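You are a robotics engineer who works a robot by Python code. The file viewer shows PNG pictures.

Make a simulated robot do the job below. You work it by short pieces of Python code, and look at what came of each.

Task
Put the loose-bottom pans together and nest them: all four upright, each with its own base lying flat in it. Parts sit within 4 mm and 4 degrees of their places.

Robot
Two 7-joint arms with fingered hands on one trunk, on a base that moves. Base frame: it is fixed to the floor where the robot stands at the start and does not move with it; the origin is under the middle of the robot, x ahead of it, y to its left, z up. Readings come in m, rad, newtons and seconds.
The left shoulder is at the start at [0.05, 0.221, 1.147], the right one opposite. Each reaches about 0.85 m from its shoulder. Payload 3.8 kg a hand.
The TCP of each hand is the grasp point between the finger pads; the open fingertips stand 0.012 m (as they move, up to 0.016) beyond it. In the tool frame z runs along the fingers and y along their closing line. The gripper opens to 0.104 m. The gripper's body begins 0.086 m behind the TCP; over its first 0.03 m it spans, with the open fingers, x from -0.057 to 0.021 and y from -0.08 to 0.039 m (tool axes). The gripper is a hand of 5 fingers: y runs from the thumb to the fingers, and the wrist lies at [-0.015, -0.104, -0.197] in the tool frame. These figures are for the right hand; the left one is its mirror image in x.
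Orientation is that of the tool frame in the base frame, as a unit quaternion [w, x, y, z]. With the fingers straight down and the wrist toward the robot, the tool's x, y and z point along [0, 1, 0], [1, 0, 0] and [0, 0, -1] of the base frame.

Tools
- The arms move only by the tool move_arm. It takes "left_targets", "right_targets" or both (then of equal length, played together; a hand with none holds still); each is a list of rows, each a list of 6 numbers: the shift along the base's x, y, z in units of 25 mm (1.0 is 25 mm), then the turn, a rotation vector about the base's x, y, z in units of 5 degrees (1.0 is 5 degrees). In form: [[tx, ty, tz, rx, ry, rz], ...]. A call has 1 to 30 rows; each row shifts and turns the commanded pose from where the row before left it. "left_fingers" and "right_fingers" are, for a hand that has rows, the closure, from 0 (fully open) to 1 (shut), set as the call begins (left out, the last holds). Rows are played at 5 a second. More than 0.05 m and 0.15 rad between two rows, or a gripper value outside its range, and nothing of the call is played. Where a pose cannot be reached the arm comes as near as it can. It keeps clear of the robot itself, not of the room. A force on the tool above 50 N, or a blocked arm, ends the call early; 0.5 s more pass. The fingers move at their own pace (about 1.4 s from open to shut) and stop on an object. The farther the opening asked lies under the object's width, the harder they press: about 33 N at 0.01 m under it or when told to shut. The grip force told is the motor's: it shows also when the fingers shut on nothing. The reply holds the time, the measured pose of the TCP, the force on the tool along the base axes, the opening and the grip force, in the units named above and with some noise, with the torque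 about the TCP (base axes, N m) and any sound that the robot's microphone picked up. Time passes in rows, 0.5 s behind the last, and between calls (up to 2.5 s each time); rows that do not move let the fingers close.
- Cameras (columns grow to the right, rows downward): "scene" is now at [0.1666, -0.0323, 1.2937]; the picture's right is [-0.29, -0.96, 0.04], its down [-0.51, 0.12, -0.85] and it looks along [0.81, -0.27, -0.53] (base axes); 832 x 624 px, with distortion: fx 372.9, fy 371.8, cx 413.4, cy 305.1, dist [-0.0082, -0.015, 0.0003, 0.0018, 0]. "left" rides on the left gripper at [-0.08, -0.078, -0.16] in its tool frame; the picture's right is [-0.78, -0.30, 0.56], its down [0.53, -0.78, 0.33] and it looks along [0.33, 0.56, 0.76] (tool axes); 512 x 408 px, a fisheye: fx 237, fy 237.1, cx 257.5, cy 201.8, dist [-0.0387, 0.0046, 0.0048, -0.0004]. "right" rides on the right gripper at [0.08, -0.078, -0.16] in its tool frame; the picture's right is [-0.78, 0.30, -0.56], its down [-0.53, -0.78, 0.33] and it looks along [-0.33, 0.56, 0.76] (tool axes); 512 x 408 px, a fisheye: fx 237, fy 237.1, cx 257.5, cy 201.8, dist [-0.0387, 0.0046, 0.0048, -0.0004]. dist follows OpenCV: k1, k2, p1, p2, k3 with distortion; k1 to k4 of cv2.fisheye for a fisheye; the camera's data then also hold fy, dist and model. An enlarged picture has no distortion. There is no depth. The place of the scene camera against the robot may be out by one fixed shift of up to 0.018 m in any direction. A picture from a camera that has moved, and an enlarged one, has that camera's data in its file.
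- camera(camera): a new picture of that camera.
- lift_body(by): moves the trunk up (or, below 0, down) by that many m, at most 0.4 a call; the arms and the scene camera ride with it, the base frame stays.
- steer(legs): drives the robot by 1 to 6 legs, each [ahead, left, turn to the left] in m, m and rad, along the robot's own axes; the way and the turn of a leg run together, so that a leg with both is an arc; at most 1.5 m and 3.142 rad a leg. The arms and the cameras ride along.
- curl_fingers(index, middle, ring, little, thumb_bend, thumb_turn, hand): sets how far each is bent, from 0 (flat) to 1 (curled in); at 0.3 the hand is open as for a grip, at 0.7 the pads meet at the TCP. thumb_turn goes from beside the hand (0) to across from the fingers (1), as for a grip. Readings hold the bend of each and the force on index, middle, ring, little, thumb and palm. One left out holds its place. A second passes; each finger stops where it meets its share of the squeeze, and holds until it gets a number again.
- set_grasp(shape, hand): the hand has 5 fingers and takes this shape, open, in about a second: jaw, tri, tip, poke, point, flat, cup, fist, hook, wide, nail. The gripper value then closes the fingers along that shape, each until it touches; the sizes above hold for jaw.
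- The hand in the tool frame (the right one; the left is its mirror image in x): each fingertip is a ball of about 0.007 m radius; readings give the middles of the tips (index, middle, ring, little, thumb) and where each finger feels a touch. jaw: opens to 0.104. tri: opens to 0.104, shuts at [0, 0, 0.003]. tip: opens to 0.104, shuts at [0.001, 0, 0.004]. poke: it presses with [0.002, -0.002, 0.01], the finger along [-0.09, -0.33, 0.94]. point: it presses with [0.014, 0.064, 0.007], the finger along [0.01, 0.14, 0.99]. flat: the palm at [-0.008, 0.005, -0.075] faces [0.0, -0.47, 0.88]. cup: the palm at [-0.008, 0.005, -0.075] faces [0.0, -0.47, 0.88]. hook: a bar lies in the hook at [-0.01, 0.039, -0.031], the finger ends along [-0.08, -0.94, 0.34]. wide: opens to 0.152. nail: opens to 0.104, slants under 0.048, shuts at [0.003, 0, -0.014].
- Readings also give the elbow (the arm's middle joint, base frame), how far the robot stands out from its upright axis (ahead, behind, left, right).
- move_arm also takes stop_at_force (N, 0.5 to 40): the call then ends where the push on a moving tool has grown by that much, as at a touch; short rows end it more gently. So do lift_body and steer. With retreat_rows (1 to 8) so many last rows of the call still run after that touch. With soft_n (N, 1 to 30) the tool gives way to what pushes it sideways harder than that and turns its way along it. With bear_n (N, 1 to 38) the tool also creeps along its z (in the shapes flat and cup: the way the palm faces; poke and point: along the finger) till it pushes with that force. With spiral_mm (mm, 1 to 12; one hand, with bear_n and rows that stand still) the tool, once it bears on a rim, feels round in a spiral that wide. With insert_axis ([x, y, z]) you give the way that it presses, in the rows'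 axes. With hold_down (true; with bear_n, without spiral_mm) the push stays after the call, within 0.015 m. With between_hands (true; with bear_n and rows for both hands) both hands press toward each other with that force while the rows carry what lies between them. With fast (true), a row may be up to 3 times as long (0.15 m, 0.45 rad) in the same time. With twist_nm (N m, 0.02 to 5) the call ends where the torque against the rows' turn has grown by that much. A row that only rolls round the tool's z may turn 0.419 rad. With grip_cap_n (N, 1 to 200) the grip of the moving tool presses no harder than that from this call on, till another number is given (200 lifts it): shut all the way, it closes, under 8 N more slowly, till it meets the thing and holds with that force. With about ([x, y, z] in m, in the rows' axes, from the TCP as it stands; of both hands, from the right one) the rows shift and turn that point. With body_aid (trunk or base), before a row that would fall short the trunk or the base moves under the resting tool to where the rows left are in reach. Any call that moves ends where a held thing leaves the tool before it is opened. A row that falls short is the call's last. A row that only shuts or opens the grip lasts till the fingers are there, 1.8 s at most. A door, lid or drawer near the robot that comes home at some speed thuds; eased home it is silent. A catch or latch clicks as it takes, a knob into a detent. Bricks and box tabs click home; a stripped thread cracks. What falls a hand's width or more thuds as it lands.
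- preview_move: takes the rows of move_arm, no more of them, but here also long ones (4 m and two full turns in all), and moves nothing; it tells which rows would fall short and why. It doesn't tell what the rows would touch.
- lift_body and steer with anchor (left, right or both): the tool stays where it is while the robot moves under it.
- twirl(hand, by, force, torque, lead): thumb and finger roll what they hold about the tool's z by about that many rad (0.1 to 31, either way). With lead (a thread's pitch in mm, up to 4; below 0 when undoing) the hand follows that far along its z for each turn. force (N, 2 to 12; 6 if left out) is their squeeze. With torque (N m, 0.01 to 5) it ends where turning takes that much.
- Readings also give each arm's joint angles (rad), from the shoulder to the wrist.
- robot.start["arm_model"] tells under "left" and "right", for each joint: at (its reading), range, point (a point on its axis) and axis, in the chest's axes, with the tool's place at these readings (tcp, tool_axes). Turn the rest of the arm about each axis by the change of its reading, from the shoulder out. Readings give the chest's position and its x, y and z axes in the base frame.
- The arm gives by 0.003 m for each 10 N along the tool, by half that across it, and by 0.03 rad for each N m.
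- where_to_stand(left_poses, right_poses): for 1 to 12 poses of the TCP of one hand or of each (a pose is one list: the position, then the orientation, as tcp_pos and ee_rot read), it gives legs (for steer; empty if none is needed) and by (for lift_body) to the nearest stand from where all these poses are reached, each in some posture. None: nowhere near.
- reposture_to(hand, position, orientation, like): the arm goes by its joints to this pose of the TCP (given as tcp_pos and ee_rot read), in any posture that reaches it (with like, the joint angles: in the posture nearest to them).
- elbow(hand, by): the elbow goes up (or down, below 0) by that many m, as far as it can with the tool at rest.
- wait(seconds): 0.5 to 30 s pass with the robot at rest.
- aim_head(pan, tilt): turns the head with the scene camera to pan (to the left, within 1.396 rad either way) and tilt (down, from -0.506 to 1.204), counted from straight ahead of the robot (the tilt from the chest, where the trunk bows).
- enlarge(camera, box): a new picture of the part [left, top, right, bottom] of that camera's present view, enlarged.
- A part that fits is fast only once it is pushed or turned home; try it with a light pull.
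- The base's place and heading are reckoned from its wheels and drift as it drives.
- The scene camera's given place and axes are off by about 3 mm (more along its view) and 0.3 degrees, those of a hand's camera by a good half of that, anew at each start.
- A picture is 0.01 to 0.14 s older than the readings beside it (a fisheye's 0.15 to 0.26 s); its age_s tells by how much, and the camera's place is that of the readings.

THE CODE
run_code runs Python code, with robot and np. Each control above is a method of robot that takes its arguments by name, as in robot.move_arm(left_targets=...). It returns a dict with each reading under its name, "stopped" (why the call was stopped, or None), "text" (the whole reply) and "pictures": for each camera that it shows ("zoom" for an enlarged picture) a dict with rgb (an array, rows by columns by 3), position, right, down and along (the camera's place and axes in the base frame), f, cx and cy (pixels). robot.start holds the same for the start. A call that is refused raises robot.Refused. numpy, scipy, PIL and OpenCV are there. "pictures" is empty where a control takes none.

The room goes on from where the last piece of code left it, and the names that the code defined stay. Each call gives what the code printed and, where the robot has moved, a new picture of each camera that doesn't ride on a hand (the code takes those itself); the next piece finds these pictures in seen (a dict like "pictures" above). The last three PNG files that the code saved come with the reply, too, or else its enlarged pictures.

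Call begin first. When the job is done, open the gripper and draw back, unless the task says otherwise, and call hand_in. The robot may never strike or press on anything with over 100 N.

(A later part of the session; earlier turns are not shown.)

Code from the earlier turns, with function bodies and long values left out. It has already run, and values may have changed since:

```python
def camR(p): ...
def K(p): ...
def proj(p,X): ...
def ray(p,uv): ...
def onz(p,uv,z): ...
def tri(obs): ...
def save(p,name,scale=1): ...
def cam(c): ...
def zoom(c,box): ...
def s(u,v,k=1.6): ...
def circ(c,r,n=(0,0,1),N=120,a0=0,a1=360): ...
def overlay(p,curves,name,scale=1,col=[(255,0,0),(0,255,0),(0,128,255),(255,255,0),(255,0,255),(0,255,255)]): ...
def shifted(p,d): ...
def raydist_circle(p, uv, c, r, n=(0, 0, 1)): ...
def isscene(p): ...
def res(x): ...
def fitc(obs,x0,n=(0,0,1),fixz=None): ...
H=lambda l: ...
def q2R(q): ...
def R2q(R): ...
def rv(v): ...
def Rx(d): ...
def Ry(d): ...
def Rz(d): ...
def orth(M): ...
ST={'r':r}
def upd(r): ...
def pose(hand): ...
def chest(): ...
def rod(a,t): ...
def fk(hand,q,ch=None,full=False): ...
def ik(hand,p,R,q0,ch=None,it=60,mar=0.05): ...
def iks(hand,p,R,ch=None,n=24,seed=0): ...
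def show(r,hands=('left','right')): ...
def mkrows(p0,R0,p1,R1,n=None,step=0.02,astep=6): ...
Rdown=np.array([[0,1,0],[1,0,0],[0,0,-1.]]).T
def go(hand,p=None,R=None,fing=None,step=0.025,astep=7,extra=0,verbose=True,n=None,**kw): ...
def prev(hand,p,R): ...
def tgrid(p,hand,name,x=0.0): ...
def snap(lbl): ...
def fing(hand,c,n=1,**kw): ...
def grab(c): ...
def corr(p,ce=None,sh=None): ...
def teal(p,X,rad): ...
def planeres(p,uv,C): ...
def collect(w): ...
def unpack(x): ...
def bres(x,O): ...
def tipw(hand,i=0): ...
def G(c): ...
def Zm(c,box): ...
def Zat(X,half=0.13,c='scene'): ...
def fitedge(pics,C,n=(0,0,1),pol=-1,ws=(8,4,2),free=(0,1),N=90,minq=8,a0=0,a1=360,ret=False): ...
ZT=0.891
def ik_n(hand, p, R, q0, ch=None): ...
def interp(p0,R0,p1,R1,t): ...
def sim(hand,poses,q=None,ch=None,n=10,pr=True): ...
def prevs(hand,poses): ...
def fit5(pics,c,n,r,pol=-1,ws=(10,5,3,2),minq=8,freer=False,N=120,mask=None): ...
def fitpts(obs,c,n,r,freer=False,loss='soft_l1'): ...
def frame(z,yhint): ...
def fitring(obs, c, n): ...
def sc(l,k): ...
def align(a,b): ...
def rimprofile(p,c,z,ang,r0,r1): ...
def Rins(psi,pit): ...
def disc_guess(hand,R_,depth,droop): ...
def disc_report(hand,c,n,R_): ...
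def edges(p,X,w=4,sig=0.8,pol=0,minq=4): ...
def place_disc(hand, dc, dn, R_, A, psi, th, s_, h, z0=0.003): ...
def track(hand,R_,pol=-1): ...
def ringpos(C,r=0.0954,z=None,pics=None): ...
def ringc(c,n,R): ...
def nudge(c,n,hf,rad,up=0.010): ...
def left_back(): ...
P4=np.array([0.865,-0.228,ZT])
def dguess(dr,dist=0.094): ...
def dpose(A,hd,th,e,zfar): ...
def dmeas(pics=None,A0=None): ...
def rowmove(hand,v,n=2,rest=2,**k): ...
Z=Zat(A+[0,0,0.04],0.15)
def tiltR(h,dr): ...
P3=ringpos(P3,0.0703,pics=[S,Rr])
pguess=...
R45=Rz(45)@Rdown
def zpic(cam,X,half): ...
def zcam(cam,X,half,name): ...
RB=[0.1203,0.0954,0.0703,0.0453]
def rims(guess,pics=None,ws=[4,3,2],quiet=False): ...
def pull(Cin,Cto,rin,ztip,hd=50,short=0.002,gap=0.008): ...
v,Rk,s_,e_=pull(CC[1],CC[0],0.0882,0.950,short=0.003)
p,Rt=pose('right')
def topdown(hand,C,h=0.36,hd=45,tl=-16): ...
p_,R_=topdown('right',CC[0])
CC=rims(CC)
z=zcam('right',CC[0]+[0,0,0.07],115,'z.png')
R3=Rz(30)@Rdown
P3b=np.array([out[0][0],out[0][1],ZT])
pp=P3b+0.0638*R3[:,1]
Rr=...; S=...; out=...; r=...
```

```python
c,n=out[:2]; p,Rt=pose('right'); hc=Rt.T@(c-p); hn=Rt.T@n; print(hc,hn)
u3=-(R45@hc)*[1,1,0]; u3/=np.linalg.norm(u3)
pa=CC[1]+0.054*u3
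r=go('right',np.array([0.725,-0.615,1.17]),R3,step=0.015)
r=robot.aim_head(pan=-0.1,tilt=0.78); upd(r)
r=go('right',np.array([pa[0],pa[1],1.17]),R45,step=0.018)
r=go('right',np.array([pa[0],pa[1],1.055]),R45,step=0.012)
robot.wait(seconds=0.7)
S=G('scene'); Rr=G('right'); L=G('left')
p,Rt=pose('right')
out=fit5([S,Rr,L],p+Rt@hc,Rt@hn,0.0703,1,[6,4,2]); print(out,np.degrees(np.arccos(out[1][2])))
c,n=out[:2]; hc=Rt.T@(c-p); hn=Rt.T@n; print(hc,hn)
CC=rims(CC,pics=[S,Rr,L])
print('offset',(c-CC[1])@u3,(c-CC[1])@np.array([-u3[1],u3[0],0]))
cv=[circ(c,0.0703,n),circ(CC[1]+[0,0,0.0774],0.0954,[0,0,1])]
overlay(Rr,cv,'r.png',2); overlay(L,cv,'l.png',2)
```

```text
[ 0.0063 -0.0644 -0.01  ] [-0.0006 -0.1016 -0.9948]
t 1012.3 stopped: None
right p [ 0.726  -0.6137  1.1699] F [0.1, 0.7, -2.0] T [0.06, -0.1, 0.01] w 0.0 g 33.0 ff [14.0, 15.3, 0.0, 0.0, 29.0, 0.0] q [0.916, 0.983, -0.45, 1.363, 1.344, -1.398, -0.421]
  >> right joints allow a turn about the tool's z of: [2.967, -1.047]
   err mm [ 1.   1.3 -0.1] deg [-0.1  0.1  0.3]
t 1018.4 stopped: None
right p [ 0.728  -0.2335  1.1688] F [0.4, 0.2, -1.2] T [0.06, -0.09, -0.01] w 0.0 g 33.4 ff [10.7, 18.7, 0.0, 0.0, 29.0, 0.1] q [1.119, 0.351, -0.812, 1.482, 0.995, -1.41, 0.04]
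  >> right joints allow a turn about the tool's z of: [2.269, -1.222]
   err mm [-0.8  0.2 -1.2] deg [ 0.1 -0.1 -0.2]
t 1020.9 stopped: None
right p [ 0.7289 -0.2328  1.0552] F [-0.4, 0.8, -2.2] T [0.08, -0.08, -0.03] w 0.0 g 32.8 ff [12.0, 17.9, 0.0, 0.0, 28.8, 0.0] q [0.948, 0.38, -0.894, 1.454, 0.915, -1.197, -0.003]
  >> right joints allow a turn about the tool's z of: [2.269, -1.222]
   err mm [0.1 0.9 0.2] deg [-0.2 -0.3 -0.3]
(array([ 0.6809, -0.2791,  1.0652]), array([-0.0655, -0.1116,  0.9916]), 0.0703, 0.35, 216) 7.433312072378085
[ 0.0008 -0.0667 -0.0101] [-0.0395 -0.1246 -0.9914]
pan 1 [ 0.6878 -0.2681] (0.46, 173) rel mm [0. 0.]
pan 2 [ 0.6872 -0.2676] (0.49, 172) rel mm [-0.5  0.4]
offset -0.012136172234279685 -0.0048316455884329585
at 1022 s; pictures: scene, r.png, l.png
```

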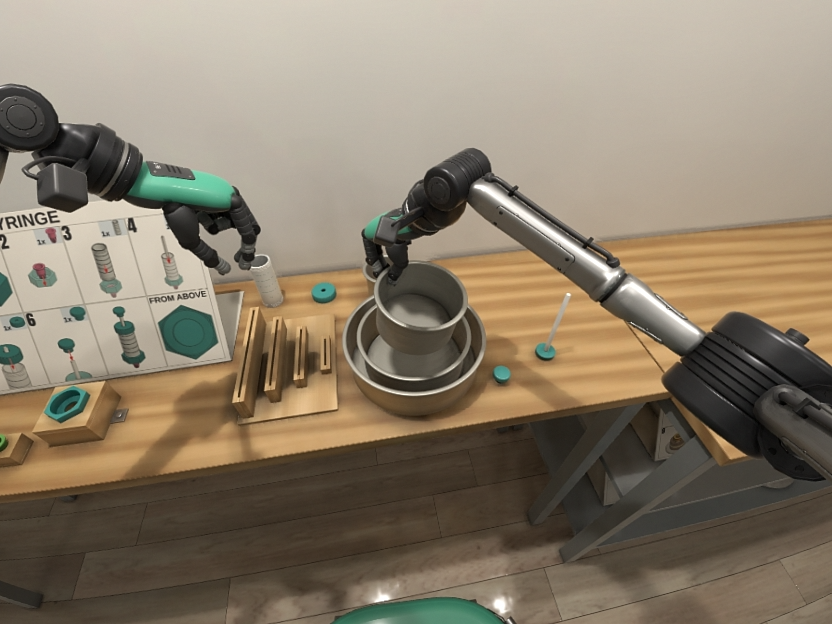

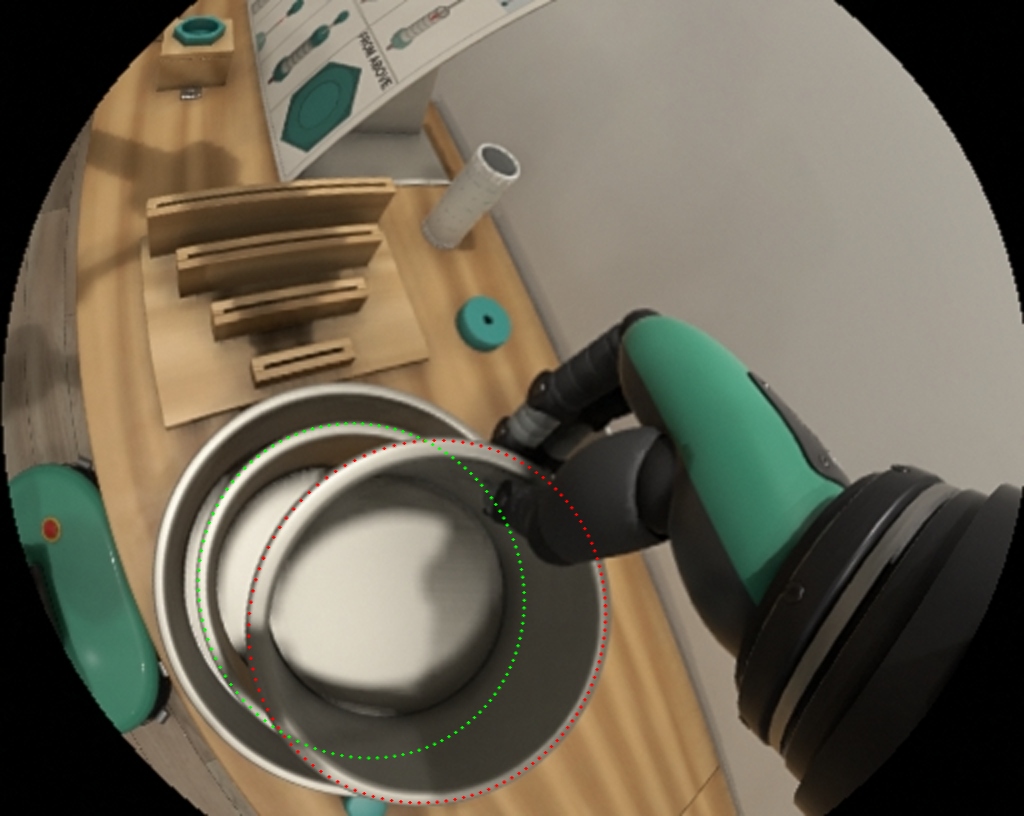

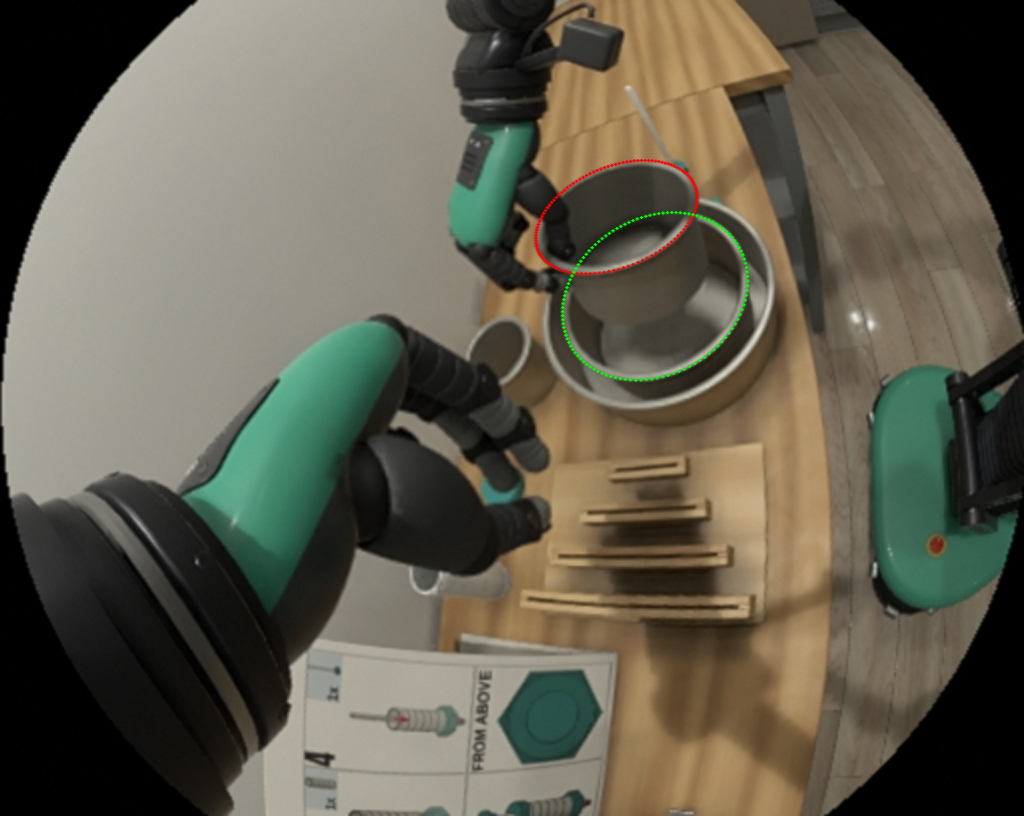

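```python
u3=-(R45@hc)*[1,1,0]; u3/=np.linalg.norm(u3)
pa=CC[1]+0.053*u3
r=go('right',np.array([pa[0],pa[1],1.045]),R45,step=0.004)
r=go('right',np.array([pa[0],pa[1],0.982]),R45,step=0.005,stop_at_force=4)
def chk(i,c0,n0,u):
    robot.wait(seconds=0.5)
    pics=[G('scene'),G('right'),G('left')]
    out=fit5(pics,c0,n0,RB[i],1,[4,3,2]); c,n=out[:2]
    C=rims(CC[:i],pics=pics,quiet=True)
    print('c',c,'tilt %.1f'%np.degrees(np.arccos(n[2])),out[3:],'offset mm',1e3*(c-C[-1])@u,1e3*(c-C[-1])@np.array([-u[1],u[0],0]),'outer',[np.round(1e3*(x-C[0])[:2],1) for x in C],C[0])
    return c,n,C
p,Rt=pose('right')
c,n,C=chk(2,p+Rt@hc,Rt@hn,u3)
if r['stopped'] is None and np.linalg.norm((c-C[1])[:2])<0.0165:
    r=go('right',np.array([pa[0],pa[1],0.958]),tiltR(45,2),step=0.002,stop_at_force=6)
    for i in range(8):
        r=rowmove('right',[0,0,-0.0015],n=1,rest=3)
        print(r['right_tcp_pos'],r['right_ft_force'],r['right_finger forces'])
        if r['right_ft_force'][2]>0.8: break
    c,n,C=chk(2,CC[1]-0.011*u3+[0,0,0.0798],np.array([0,0,1.]),u3)
    print(r.get('right_touch'))
zcam('left',CC[1]+0.06*u3+[0,0,0.06],45,'z.png'); zcam('scene',CC[0]+[0,0,0.06],85,'z2.png');
```

```text
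t 1022.5 stopped: None
right p [ 0.7253 -0.2317  1.0459] F [0.1, 0.3, -1.8] T [0.09, -0.08, -0.06] w 0.0 g 32.4 ff [11.9, 18.5, 0.1, 0.0, 29.0, 0.1] q [0.929, 0.38, -0.897, 1.452, 0.915, -1.182, -0.012]
  >> right joints allow a turn about the tool's z of: [2.269, -1.222]
   err mm [ 0.2 -1.1  0.9] deg [-0.1  0.1  0.4]
t 1025.6 stopped: None
right p [ 0.7247 -0.2306  0.9818] F [0.8, -0.3, -2.8] T [0.06, -0.07, -0.02] w 0.0 g 32.9 ff [8.8, 19.8, 0.1, 0.0, 28.4, 0.0] q [0.846, 0.356, -0.93, 1.365, 0.873, -1.054, -0.061]
  >> right joints allow a turn about the tool's z of: [2.094, -1.047]
   err mm [-0.4  0.  -0.2] deg [-0.1  0.3  0.4]
c [ 0.6759 -0.274   0.994 ] tilt 6.9 (0.39, 216) offset mm -12.09417057728551 3.8387978034746597 outer [array([0., 0.]), array([-0.4, -0.4])] [ 0.6877 -0.268   0.891 ]
t 1029.0 stopped: None
right p [ 0.7259 -0.2293  0.9579] F [0.0, -0.4, -1.2] T [-0.02, -0.04, -0.01] w 0.0 g 33.2 ff [16.0, 14.5, 0.0, 0.0, 31.4, 0.1] q [0.796, 0.361, -0.93, 1.358, 0.838, -0.965, -0.059]
  >> right joints allow a turn about the tool's z of: [2.094, -1.047]
   err mm [ 0.8  1.3 -0.1] deg [-0.  -0.3 -0.5]
[0.7243, -0.2289, 0.9561] [-0.4, 0.0, -1.7] [9.8, 19.5, 0.0, 0.1, 28.8, 0.1]
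[0.7251, -0.2292, 0.9539] [0.7, -0.2, -1.6] [10.2, 20.3, 0.1, 0.0, 29.3, 0.1]
[0.7256, -0.2295, 0.9527] [-0.4, -0.4, -0.8] [12.3, 17.2, 0.1, 0.0, 30.3, 0.0]
[0.7259, -0.2296, 0.9517] [-0.3, -0.1, -1.5] [12.3, 17.2, 0.0, 0.1, 30.2, 0.1]
[0.7254, -0.2306, 0.9522] [2.0, 0.8, 2.3] [12.7, 18.1, 0.0, 0.0, 30.1, 0.0]
c [ 0.6735 -0.2682  0.9729] tilt 0.8 (0.44, 316) offset mm -9.084537807460553 8.472624715486246 outer [array([0., 0.]), array([-1.7,  0.2])] [ 0.6876 -0.2681  0.891 ]
[[0.0085, 0.0009, 0.0036], [-0.0079, -0.002, 0.0025], None, None, [-0.0016, -0.0023, 0.0016]]
at 1035 s; pictures: scene, z.png, z2.png
```

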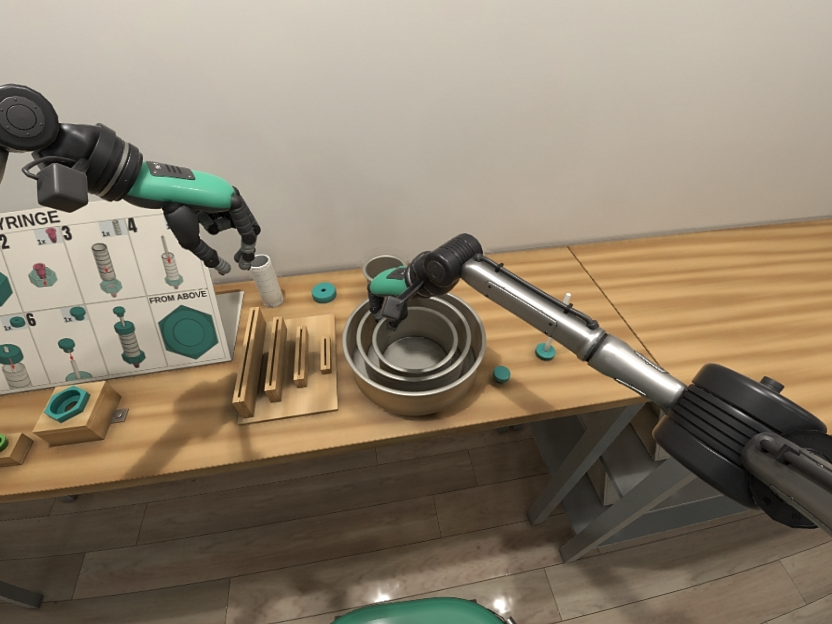

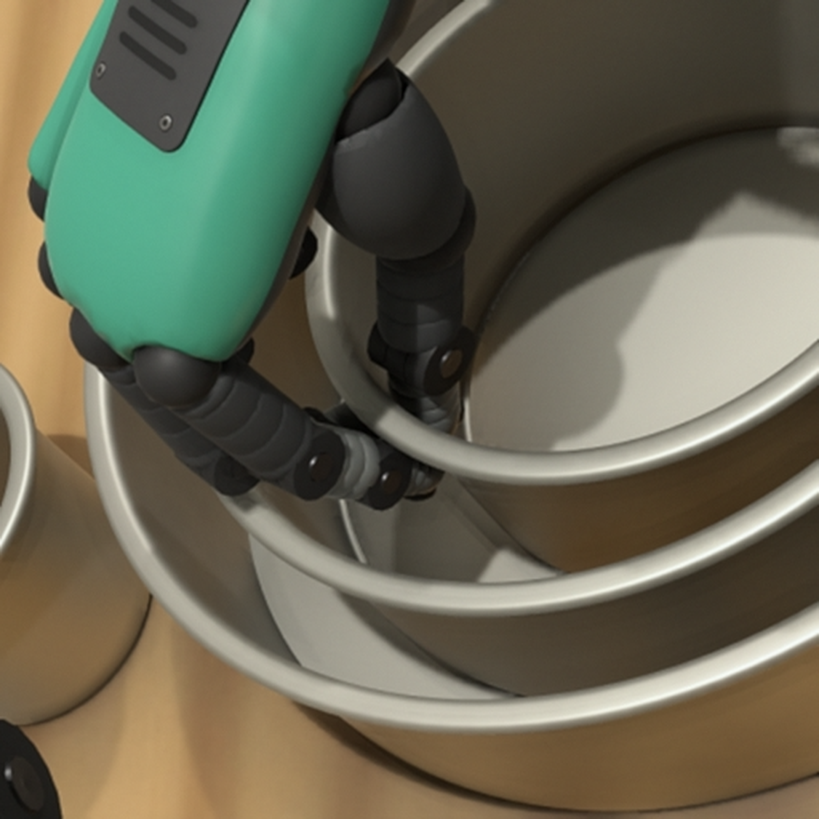

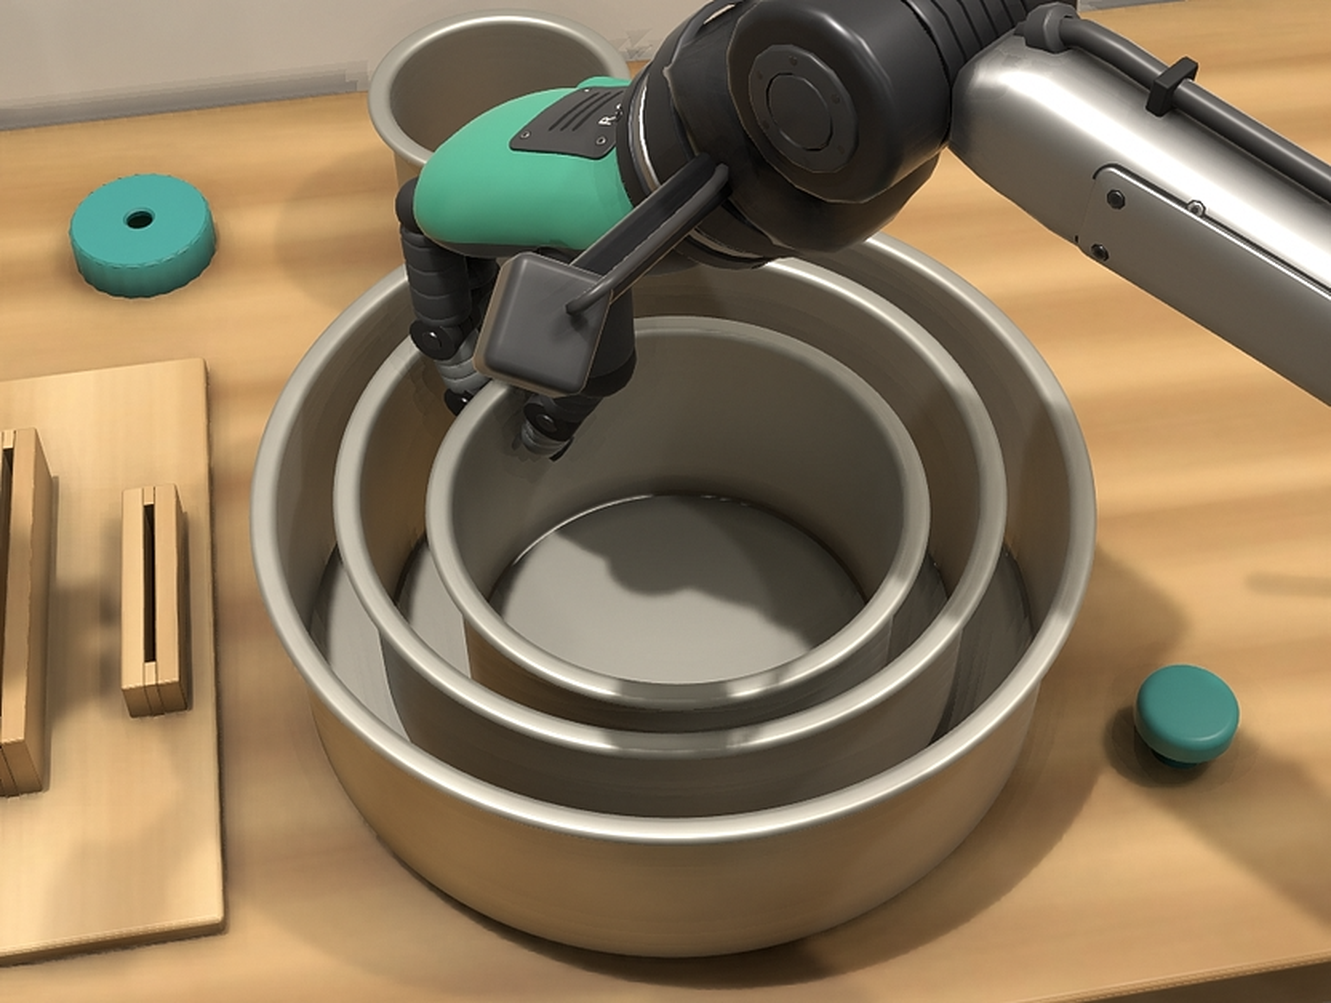

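```python
r=rowmove('right',[0,0,0.0005],n=1,rest=1)
r=robot.curl_fingers(thumb_bend=0.55,hand='right'); upd(r); show(r,['right']); print(r['right_fingertips'])
p,Rt=pose('right')
r=go('right',p+0.007*u3+[0,0,0.010],Rt,step=0.002,stop_at_force=3)
if r['stopped'] is None:
    r=go('right',p+0.008*u3+[0,0,0.04],Rt,step=0.004,stop_at_force=3)
    p_,R_=topdown('right',CC[0])
    r=go('right',p_,R_,step=0.015)
DZ=0.003
CC=rims([C[0],C[1],c])
r=robot.set_grasp(shape='point',hand='right'); upd(r); tipR=np.array(r['right_fingertips'][0])
Rr=G('right'); rims(CC,pics=[Rr])
overlay(Rr,[circ(CC[i]+[0,0,0.075+DZ*i],RB[i],[0,0,1]) for i in range(3)],'r.png',2)
```

```text
t 1036.5 stopped: None
right p [ 0.7253 -0.2304  0.9507] F [-0.1, -0.3, 0.3] T [0.02, -0.01, 0.01] w 0.0168 g 0.2 ff [0.1, 0.3, 0.0, 0.0, 0.0, 0.0] q [0.789, 0.356, -0.934, 1.339, 0.838, -0.951, -0.07]
[[0.0096, 0.0037, 0.004], [-0.0088, 0.0017, 0.0031], [-0.0252, -0.005, -0.0645], [-0.0367, -0.0042, -0.0691], [-0.0013, -0.0258, 0.0032]]
t 1038.2 stopped: None
right p [ 0.7304 -0.2244  0.9602] F [-0.3, -0.4, 0.1] T [-0.03, 0.0, 0.01] w 0.0157 g 0.0 ff [0.1, 0.1, 0.1, 0.0, 0.0, 0.0] q [0.81, 0.339, -0.93, 1.328, 0.838, -0.969, -0.066]
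  >> right joints allow a turn about the tool's z of: [2.094, -1.047]
   err mm [ 0.1  1.1 -0.5] deg [0. 0. 0.]
t 1040.2 stopped: None
right p [ 0.7296 -0.2259  0.9909] F [0.1, -0.2, 0.1] T [-0.04, 0.01, 0.02] w 0.0172 g 0.0 ff [0.0, 0.1, 0.0, 0.0, 0.0, 0.0] q [0.843, 0.353, -0.911, 1.379, 0.85, -1.035, -0.044]
  >> right joints allow a turn about the tool's z of: [2.269, -1.047]
   err mm [-1.4 -1.1  0.2] deg [0. 0. 0.]
t 1042.4 stopped: None
right p [ 0.7675 -0.3016  1.0758] F [0.3, 0.5, 0.9] T [0.0, 0.01, 0.01] w 0.0172 g 0.1 ff [0.0, 0.0, 0.1, 0.0, 0.0, 0.0] q [1.182, 0.257, -0.888, 0.998, 1.016, -1.438, -0.244]
  >> right joints allow a turn about the tool's z of: [1.745, -0.524]
   err mm [1.3 1.2 0.1] deg [ 0.2  0.1 -0.1]
pan 1 [ 0.6878 -0.2679] (0.51, 235) rel mm [0. 0.]
pan 2 [ 0.6854 -0.2674] (0.46, 270) rel mm [-2.5  0.4]
pan 3 [ 0.6718 -0.2703] (0.45, 262) rel mm [-16.1  -2.4]
pan 1 [ 0.6881 -0.268 ] (0.59, 85) rel mm [0. 0.]
pan 2 [ 0.685  -0.2674] (0.29, 90) rel mm [-3.1  0.6]
pan 3 [ 0.671  -0.2701] (0.31, 90) rel mm [-17.1  -2.1]
at 1044 s; pictures: scene, r.png
```

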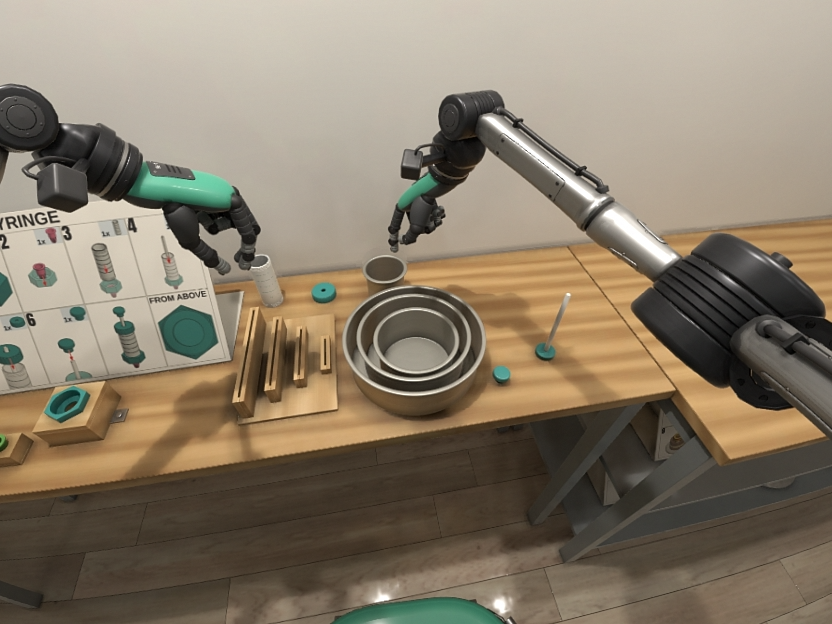

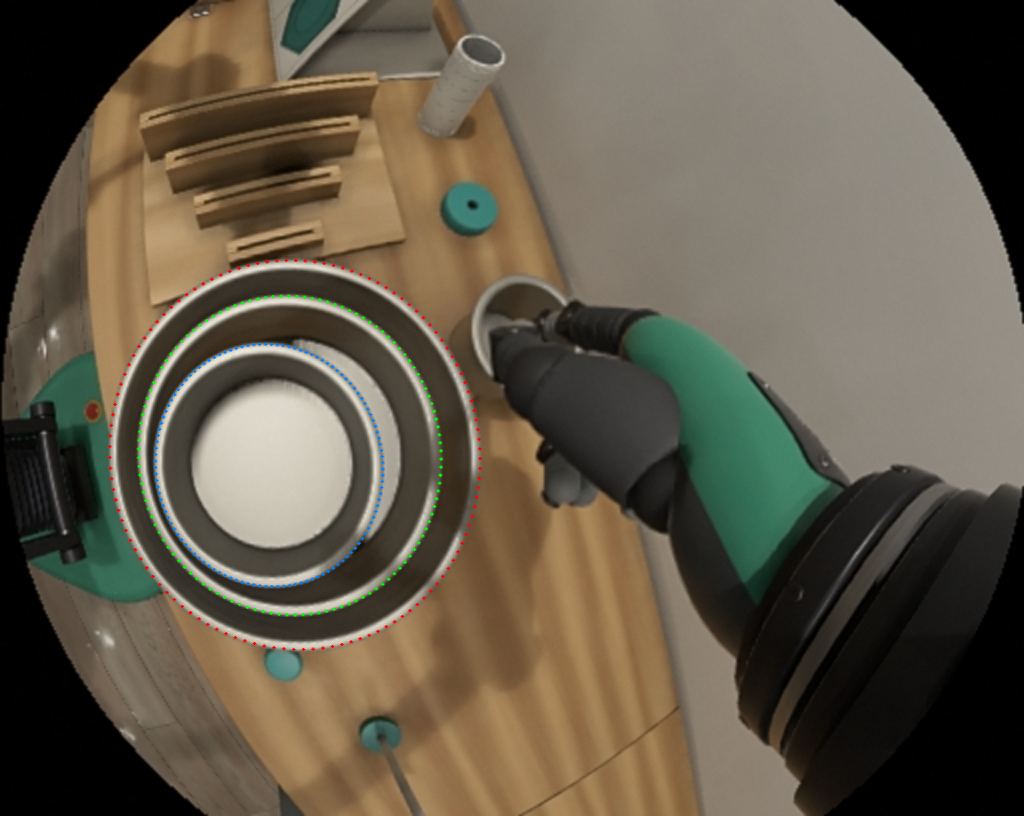

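```python
r=robot.wait(seconds=0.6); upd(r); print(r['right_fingertips'])
tipR=np.array(r['right_fingertips'][0])
def pull(Cin,Cto,rin,ztip,R,short=0.002,gap=0.005,tr=0.0085):
    v=(Cto-Cin)*[1,1,0]; L_=np.linalg.norm(v); v/=L_
    s=Cin+v*(rin-tr-gap); s[2]=ztip
    e=Cto+v*(rin-tr-short); e[2]=ztip
    return v,s-R@tipR,e-R@tipR
Rk=tiltR(25,-8)
C2=(CC[1]+np.array([0.685,-0.2674,ZT]))/2
v,s_,e_=pull(C2,CC[0],0.0884,0.958,Rk,short=0.001)
print(v,s_,e_); sim('right',[(s_+[0,0,0.05],Rk),(s_,Rk)])
r=go('right',s_+[0,0,0.04],Rk,step=0.012)
r=go('right',s_,Rk,step=0.004,stop_at_force=3)
if r['stopped'] is None:
    r=go('right',e_,Rk,step=0.001,stop_at_force=6)
    print(tipw('right',0), r.get('right_touch'))
    CC=rims(CC,ws=[4,3,2])
zcam('left',CC[1]+0.06*v+[0,0,0.06],45,'z.png');
```

```text
[[0.0139, 0.0623, -0.0002], [-0.0091, -0.0063, -0.0564], [-0.0257, -0.0104, -0.0613], [-0.0365, -0.0098, -0.0668], [0.0179, 0.0304, -0.0267]]
[ 0.9855 -0.1696  0.    ] [ 0.7089 -0.3188  0.9665] [ 0.7155 -0.3199  0.9665]
right [ 0.709 -0.319  1.016] err 0.0 margin 0.59 q [ 0.94  0.58 -1.    1.57  0.86 -1.25  0.37] elbow [ 0.4  -0.58  1.19] wrist [ 0.65 -0.36  1.23]
right [ 0.709 -0.319  0.966] err 0.0 margin 0.77 q [ 0.91  0.58 -1.08  1.5   0.84 -1.12  0.38] elbow [ 0.39 -0.58  1.18] wrist [ 0.65 -0.36  1.18]
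t 1047.3 stopped: None
right p [ 0.7098 -0.3199  1.0061] F [-0.4, -0.4, 0.4] T [0.02, -0.01, 0.0] w 0.096 g 0.1 ff [0.0, 0.0, 0.0, 0.1, 0.0, 0.1] q [0.859, 0.541, -0.909, 1.553, 0.799, -1.274, 0.316]
  >> right joints allow a turn about the tool's z of: [1.571, -1.396]
   err mm [ 0.9 -1.1 -0.4] deg [-0.1  0.1  0.4]
t 1050.0 stopped: None
right p [ 0.7087 -0.3174  0.9647] F [-0.3, 0.4, 0.2] T [0.03, 0.02, -0.04] w 0.096 g 0.1 ff [0.1, 0.0, 0.0, 0.0, 0.1, 0.1] q [0.806, 0.52, -0.934, 1.501, 0.749, -1.194, 0.319]
  >> right joints allow a turn about the tool's z of: [2.094, -1.396]
   err mm [-0.2  1.4 -1.8] deg [-0.2  0.  -0.3]
t 1052.5 stopped: None
right p [ 0.7145 -0.3194  0.9667] F [0.2, -0.2, -0.2] T [0.01, -0.02, 0.07] w 0.0 g 0.0 ff [1.1, 0.1, 0.1, 0.0, 0.0, 0.1] q [0.817, 0.515, -0.925, 1.47, 0.773, -1.182, 0.284]
  >> right joints allow a turn about the tool's z of: [1.92, -1.396]
   err mm [-1.   0.5  0.2] deg [ 0.4 -0.2  0.4]
[ 0.7636 -0.2799  0.9592] [[0.011, 0.0682, -0.0028], None, None, None, None]
pan 1 [ 0.6876 -0.268 ] (0.59, 186) rel mm [0. 0.]
pan 2 [ 0.6855 -0.2682] (0.45, 249) rel mm [-2.1 -0.1]
pan 3 [ 0.672  -0.2709] (0.46, 248) rel mm [-15.7  -2.9]
at 1053 s; pictures: scene, z.png
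```

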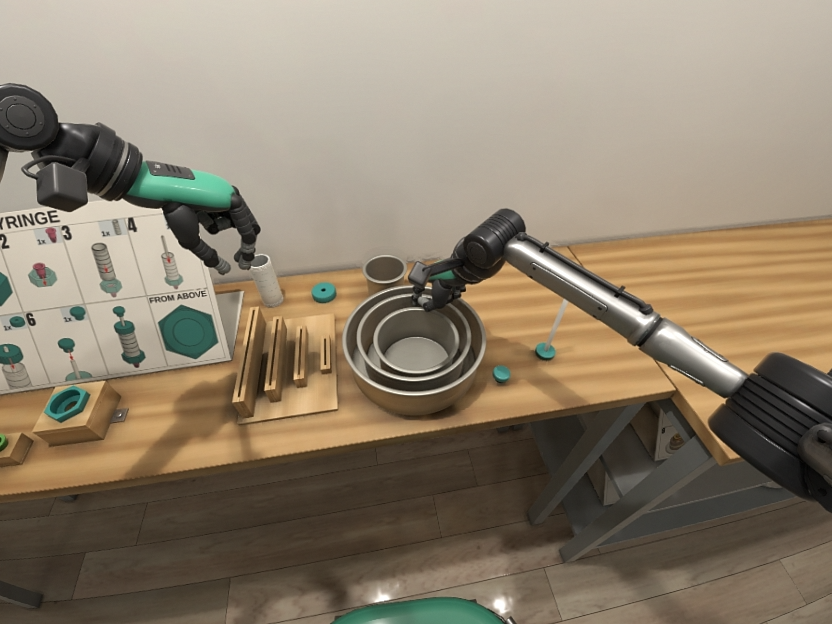

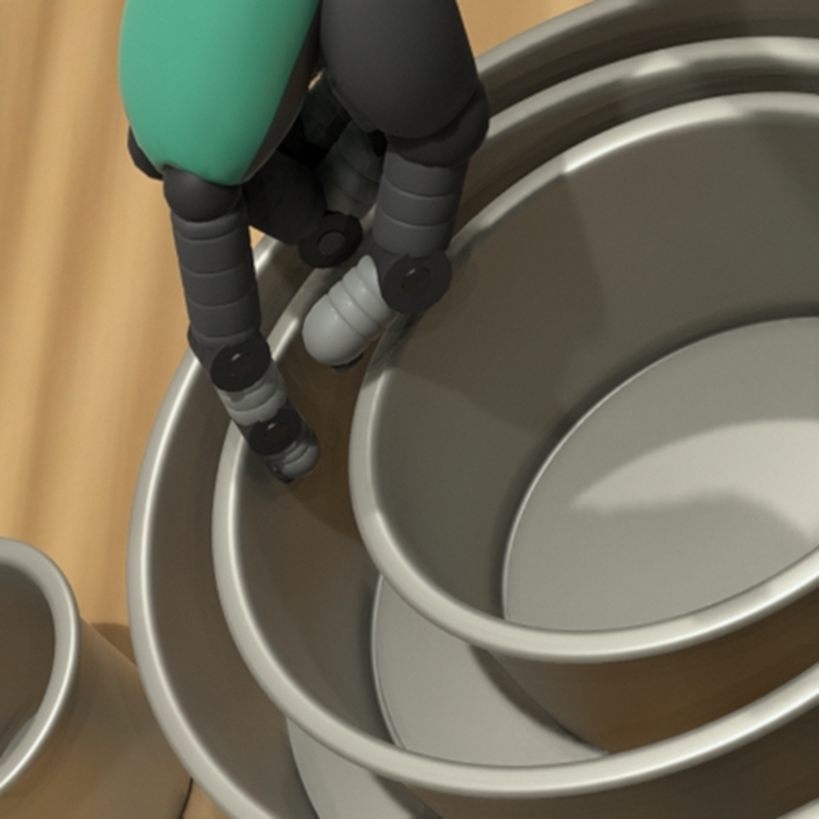

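```python
def creep(i,v,tol=0.0004,nmax=6,ref=0):
    global CC
    for k in range(nmax):
        rem=(CC[ref]-CC[i])@v
        if rem<tol: break
        st=min(0.0015,max(0.0006,rem*0.7))
        r=rowmove('right',st*v,n=1,rest=2)
        CC=rims(CC,quiet=True)
        print(np.round(r['right_tcp_pos'],4),r['right_finger forces'][0],[np.round(1e3*(x-CC[0])[:2],1) for x in CC[1:]],CC[0][:2])
creep(1,np.array([1.,0,0]))
r=rowmove('right',-0.005*v,n=2,rest=0)
p,Rt=pose('right')
r=go('right',p+[0,0,0.04],Rt,step=0.008,stop_at_force=4)
CC=rims(CC)
```

```text
[ 0.7155 -0.3203  0.9669] 1.5 [array([-0.2, -1. ]), array([-14. ,  -3.5])] [ 0.6888 -0.2678]
t 1057.1 stopped: None
right p [ 0.7133 -0.319   1.0069] F [0.9, -0.3, -0.3] T [0.0, -0.03, 0.0] w 0.0002 g 0.0 ff [0.0, 0.0, 0.0, 0.0, 0.1, 0.0] q [0.855, 0.532, -0.895, 1.539, 0.799, -1.271, 0.305]
  >> right joints allow a turn about the tool's z of: [1.571, -1.396]
   err mm [ 1.1  0.5 -0.8] deg [ 0.1 -0.1 -0. ]
pan 1 [ 0.6885 -0.2679] (0.59, 192) rel mm [0. 0.]
pan 2 [ 0.6886 -0.2693] (0.51, 251) rel mm [ 0.1 -1.3]
pan 3 [ 0.6749 -0.272 ] (0.46, 270) rel mm [-13.6  -4. ]
at 1058 s; pictures: scene
```

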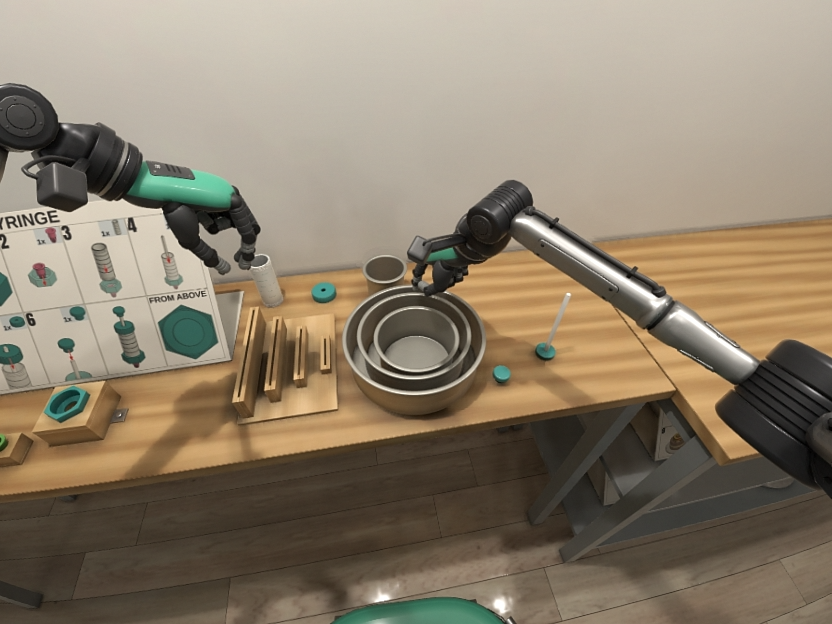

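```python
tgt=(CC[0]*2+CC[1])/3
v,s_,e_=pull(CC[2],tgt,0.0632,0.952,Rk,short=0.003,gap=0.006,tr=0.009)
print(v,s_,e_)
r=go('right',s_+[0,0,0.045],Rk,step=0.01)
r=go('right',s_,Rk,step=0.004,stop_at_force=3)
if r['stopped'] is None:
    r=go('right',e_,Rk,step=0.0012,stop_at_force=5)
    CC=rims([CC[0],CC[1],tgt-0.003*v],ws=[6,4,2])
    creep(2,v,tol=0.0007)
    r=rowmove('right',-0.007*v,n=2,rest=0)
    p,Rt=pose('right')
    r=go('right',p+[0,0,0.045],Rt,step=0.008,stop_at_force=4)
    p_,R_=topdown('right',CC[0])
    r=go('right',p_,R_,step=0.015)
    CC=rims(CC); Rr=G('right'); rims(CC,pics=[Rr])
    P4n=ringpos(np.array(P4),0.0453,pics=[G('scene'),G('left')]); print(P4n)
    overlay(Rr,[circ(CC[i]+[0,0,0.075+DZ*i],RB[i],[0,0,1]) for i in range(3)],'r.png',2)
```

```text
[0.967  0.2549 0.    ] [ 0.6715 -0.2984  0.9605] [ 0.688  -0.294   0.9605]
t 1059.0 stopped: None
right p [ 0.6695 -0.3     1.0061] F [-0.1, 1.6, 0.5] T [-0.02, 0.01, 0.02] w 0.0002 g 0.0 ff [0.0, 0.0, 0.0, 0.1, 0.0, 0.1] q [0.792, 0.565, -0.915, 1.721, 0.728, -1.33, 0.44]
  >> right joints allow a turn about the tool's z of: [2.443, -1.92]
   err mm [-2.  -1.6  0.6] deg [-0.1 -0.1 -0.4]
t 1061.8 stopped: None
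right p [ 0.6711 -0.298   0.9601] F [-0.2, 0.7, -0.5] T [0.02, -0.02, -0.01] w 0.0002 g 0.0 ff [0.0, 0.0, 0.0, 0.1, 0.0, 0.1] q [0.749, 0.55, -0.963, 1.639, 0.691, -1.22, 0.421]
  >> right joints allow a turn about the tool's z of: [1.571, -1.745]
   err mm [-0.4  0.4 -0.4] deg [-0.1  0.   0.1]
t 1065.3 stopped: None
right p [ 0.6884 -0.294   0.9602] F [-1.8, -0.9, 0.4] T [0.03, 0.0, 0.01] w 0.0002 g 0.1 ff [0.6, 0.0, 0.1, 0.0, 0.0, 0.1] q [0.78, 0.504, -0.963, 1.555, 0.7, -1.206, 0.386]
  >> right joints allow a turn about the tool's z of: [2.094, -1.571]
   err mm [ 0.4  0.  -0.3] deg [-0.1  0.   0.2]
pan 1 [ 0.6891 -0.2678] (0.5, 190) rel mm [0. 0.]
pan 2 [ 0.6909 -0.2675] (0.44, 220) rel mm [1.8 0.3]
pan 3 [ 0.6879 -0.2675] (0.44, 219) rel mm [-1.2  0.3]
[ 0.6893 -0.2934  0.9591] 0.3 [array([ 2.1, -0.4]), array([ 0.2, -0.3])] [ 0.6889 -0.2676]
t 1070.6 stopped: None
right p [ 0.6826 -0.2946  1.0064] F [-0.3, 0.4, -0.3] T [0.0, -0.02, 0.0] w 0.0961 g 0.1 ff [0.0, 0.0, 0.0, 0.0, 0.0, 0.0] q [0.819, 0.532, -0.923, 1.656, 0.737, -1.314, 0.41]
  >> right joints allow a turn about the tool's z of: [1.396, -1.745]
   err mm [0.  2.4 1.2] deg [-0.  -0.  -0.1]
t 1072.8 stopped: None
right p [ 0.7672 -0.304   1.0747] F [0.9, -0.2, -0.4] T [0.01, 0.02, 0.0] w 0.0961 g 0.1 ff [0.0, 0.0, 0.1, 0.1, 0.1, 0.0] q [1.183, 0.265, -0.899, 1.002, 1.031, -1.433, -0.25]
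  >> right joints allow a turn about the tool's z of: [1.745, -0.524]
   err mm [-0.1 -1.6 -1. ] deg [0.3 0.3 0.3]
pan 1 [ 0.6883 -0.2686] (0.55, 245) rel mm [0. 0.]
pan 2 [ 0.6905 -0.2679] (0.65, 269) rel mm [2.2 0.6]
pan 3 [ 0.6883 -0.2678] (0.57, 268) rel mm [-0.   0.8]
pan 1 [ 0.6873 -0.2692] (0.62, 87) rel mm [0. 0.]
pan 2 [ 0.6892 -0.2688] (0.27, 90) rel mm [1.8 0.4]
pan 3 [ 0.6866 -0.2684] (0.27, 90) rel mm [-0.7  0.8]
ring [ 0.8645 -0.2255  0.966   0.0453] 0.67 108
[ 0.8645 -0.2255  0.891 ]
at 1073 s; pictures: scene, r.png
```

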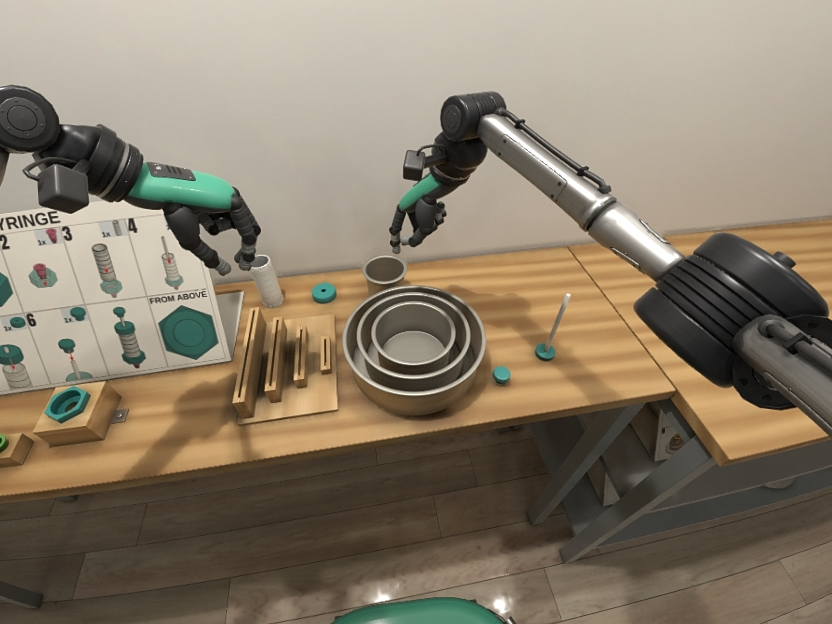

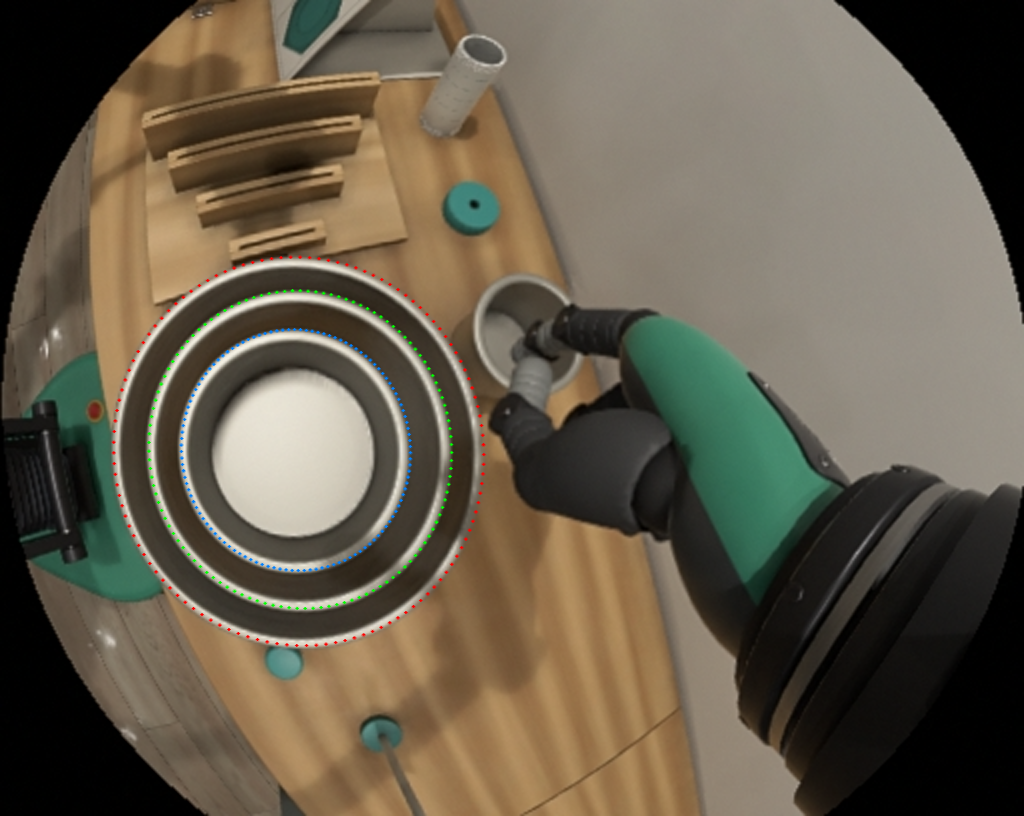

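```python
r=go('right',np.array([0.76,-0.28,1.22]),Rz(45)@Rdown,step=0.02)
r=robot.set_grasp(shape='tri',hand='right'); upd(r)
pl,Rl_=pose('left')
r=go('left',pl+[0,0,0.10],Rl_,step=0.02)
r=robot.lift_body(by=-0.12); upd(r); print(r['stopped'],r['chest position'],r['right_tcp_pos'],r['left_tcp_pos'])
r=robot.aim_head(pan=-0.08,tilt=0.65); upd(r)
for h in (30,45,60,75):
    R=Rz(h)@Rdown
    pp=P4n+0.0388*R[:,1]; pp[2]=ZT+0.0555
    print(h); sim('right',[(pp+[0,0,0.11],R),(pp,R)])
```

```text
t 1075.4 stopped: None
right p [ 0.7609 -0.2799  1.2205] F [0.6, 0.3, -1.1] T [-0.01, -0.02, -0.01] w 0.0961 g 0.1 ff [0.1, 0.0, 0.0, 0.0, 0.0, 0.0] q [1.246, 0.37, -0.763, 1.326, 1.091, -1.463, -0.087]
  >> right joints allow a turn about the tool's z of: [2.269, -0.873]
   err mm [0.9 0.1 0.5] deg [-0.2 -0.2 -0.4]
t 1078.1 stopped: None
left p [ 0.6602 -0.04    1.2606] F [-0.6, 0.2, 0.6] T [-0.01, -0.01, 0.0] w 0.0058 g 0.0 ff [0.0, 0.0, 0.1, 0.0, 0.0, 0.1] q [1.087, 0.747, -0.52, 1.695, 1.47, -1.627, -0.325]
  >> left joints allow a turn about the tool's z of: [1.571, -3.665]
   err mm [ 0.4 -1.9  1.5] deg [0. 0. 0.]
None [0.1622, -0.2192, 1.2123] [0.7603, -0.2785, 1.1021] [0.6608, -0.0386, 1.1422]
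30
right [ 0.898 -0.206  1.056] err 0.0163 margin 0.22 q [ 1.59 -0.11 -0.95  0.38  1.02 -1.09 -0.11] elbow [ 0.49 -0.38  1.21] wrist [ 0.8  -0.27  1.25]
right [ 0.898 -0.206  0.946] err 0.0219 margin 0.31 q [ 1.53 -0.06 -1.6   0.38  1.61 -0.81 -0.1 ] elbow [ 0.49 -0.39  1.17] wrist [ 0.8  -0.28  1.13]
45
right [ 0.892 -0.198  1.056] err 0.0273 margin 0.31 q [ 1.58 -0.09 -0.93  0.39  1.17 -1.14 -0.42] elbow [ 0.49 -0.39  1.21] wrist [ 0.8  -0.28  1.24]
right [ 0.892 -0.198  0.946] err 0.0334 margin 0.32 q [ 1.48 -0.05 -1.39  0.39  1.61 -0.9  -0.46] elbow [ 0.49 -0.4   1.17] wrist [ 0.8  -0.29  1.13]
60
right [ 0.884 -0.192  1.056] err 0.0426 margin 0.05 q [ 1.67 -0.2  -0.82  0.08  1.27 -1.19 -0.85] elbow [ 0.48 -0.36  1.24] wrist [ 0.81 -0.29  1.24]
right [ 0.884 -0.192  0.946] err 0.0487 margin 0.05 q [ 1.5  -0.2  -1.13  0.08  1.59 -1.04 -0.94] elbow [ 0.48 -0.36  1.18] wrist [ 0.8  -0.29  1.13]
75
right [ 0.875 -0.188  1.056] err 0.0571 margin 0.05 q [ 1.67 -0.2  -0.78  0.08  1.31 -1.32 -1.1 ] elbow [ 0.48 -0.36  1.24] wrist [ 0.81 -0.3   1.24]
right [ 0.875 -0.188  0.946] err 0.0624 margin 0.05 q [ 1.5  -0.19 -0.95  0.08  1.48 -1.18 -1.19] elbow [ 0.48 -0.36  1.18] wrist [ 0.8  -0.3   1.13]
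at 1081 s; pictures: scene
```

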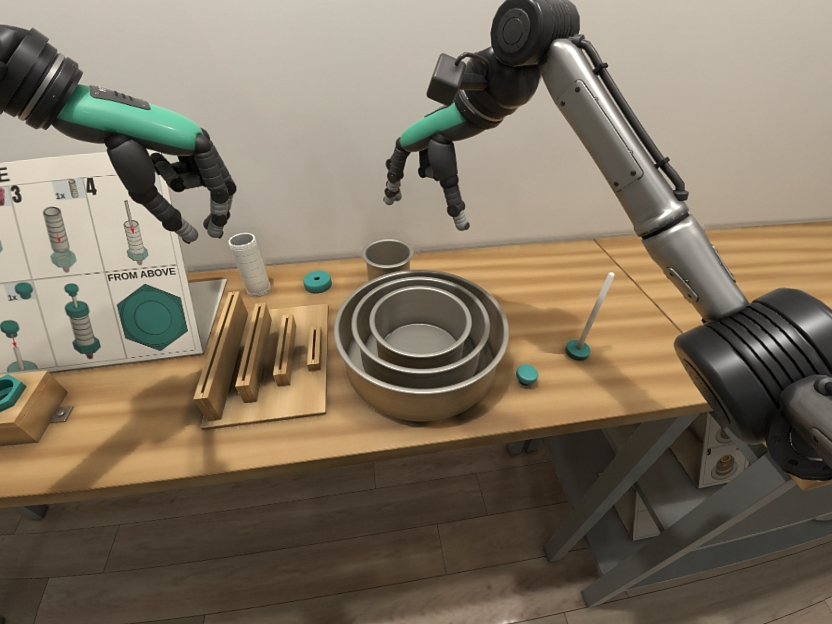

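```python
r=robot.steer(legs=[[0.07,0,0]]); upd(r); print(r['stopped'],r['robot x, y, heading'],r['chest position'],r['right_tcp_pos'])
r=robot.aim_head(pan=-0.08,tilt=0.72); upd(r)
CC=rims(CC,ws=[8,5,3,2])
R4=Rz(30)@Rdown
pp=P4n+0.0388*R4[:,1]; pp[2]=ZT+0.0555
sim('right',[(pp+[0,0,0.11],R4),(pp,R4)])
r=go('right',pp+[0,0,0.085],R4,fing=0.72,step=0.015)
robot.wait(seconds=0.7)
S=G('scene'); Rr=G('right'); L=G('left')
P4n=ringpos(P4n,0.0453,pics=[S,Rr,L])
out=fitedge([Rr],[P4n[0],P4n[1],ZT+0.075,0.0453],pol=1,ws=[6,4,2],free=[0,1]); print(out)
overlay(Rr,[circ(P4n+[0,0,0.075],0.0453,[0,0,1]),circ(P4n+[0,0,0.003],0.0355,[0,0,1])],'r.png',2)
```

```text
None [0.242, -0.2171, 0.005] [0.2305, -0.2196, 1.2121] [0.8282, -0.2792, 1.1008]
pan 1 [ 0.6886 -0.2679] (0.44, 249) rel mm [0. 0.]
pan 2 [ 0.6907 -0.2674] (0.61, 270) rel mm [2.1 0.5]
pan 3 [ 0.6884 -0.2671] (0.54, 270) rel mm [-0.2  0.8]
right [ 0.898 -0.206  1.056] err 0.0001 margin 0.45 q [ 1.41  0.14 -0.94  1.01  0.91 -1.28  0.18] elbow [ 0.56 -0.46  1.16] wrist [ 0.82 -0.27  1.25]
right [ 0.898 -0.206  0.946] err 0.0001 margin 0.55 q [ 1.29  0.18 -1.1   1.    0.92 -1.06  0.21] elbow [ 0.55 -0.46  1.12] wrist [ 0.82 -0.27  1.14]
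t 1087.0 stopped: None
right p [ 0.8982 -0.2061  1.0299] F [-0.9, -0.4, -0.8] T [0.01, -0.02, 0.02] w 0.0281 g 0.0 ff [0.0, 0.1, 0.0, 0.0, 0.0, 0.0] q [1.272, 0.061, -0.733, 1.026, 0.696, -1.328, 0.096]
  >> right joints allow a turn about the tool's z of: [1.222, -0.698]
   err mm [ 0.1 -0.  -1.6] deg [-0.4 -0.   0.2]
ring [ 0.8655 -0.226   0.966   0.0453] 0.52 144
(array([ 0.8658, -0.2281,  0.966 ,  0.0453]), 0.5, 62)
at 1088 s; pictures: scene, r.png
```

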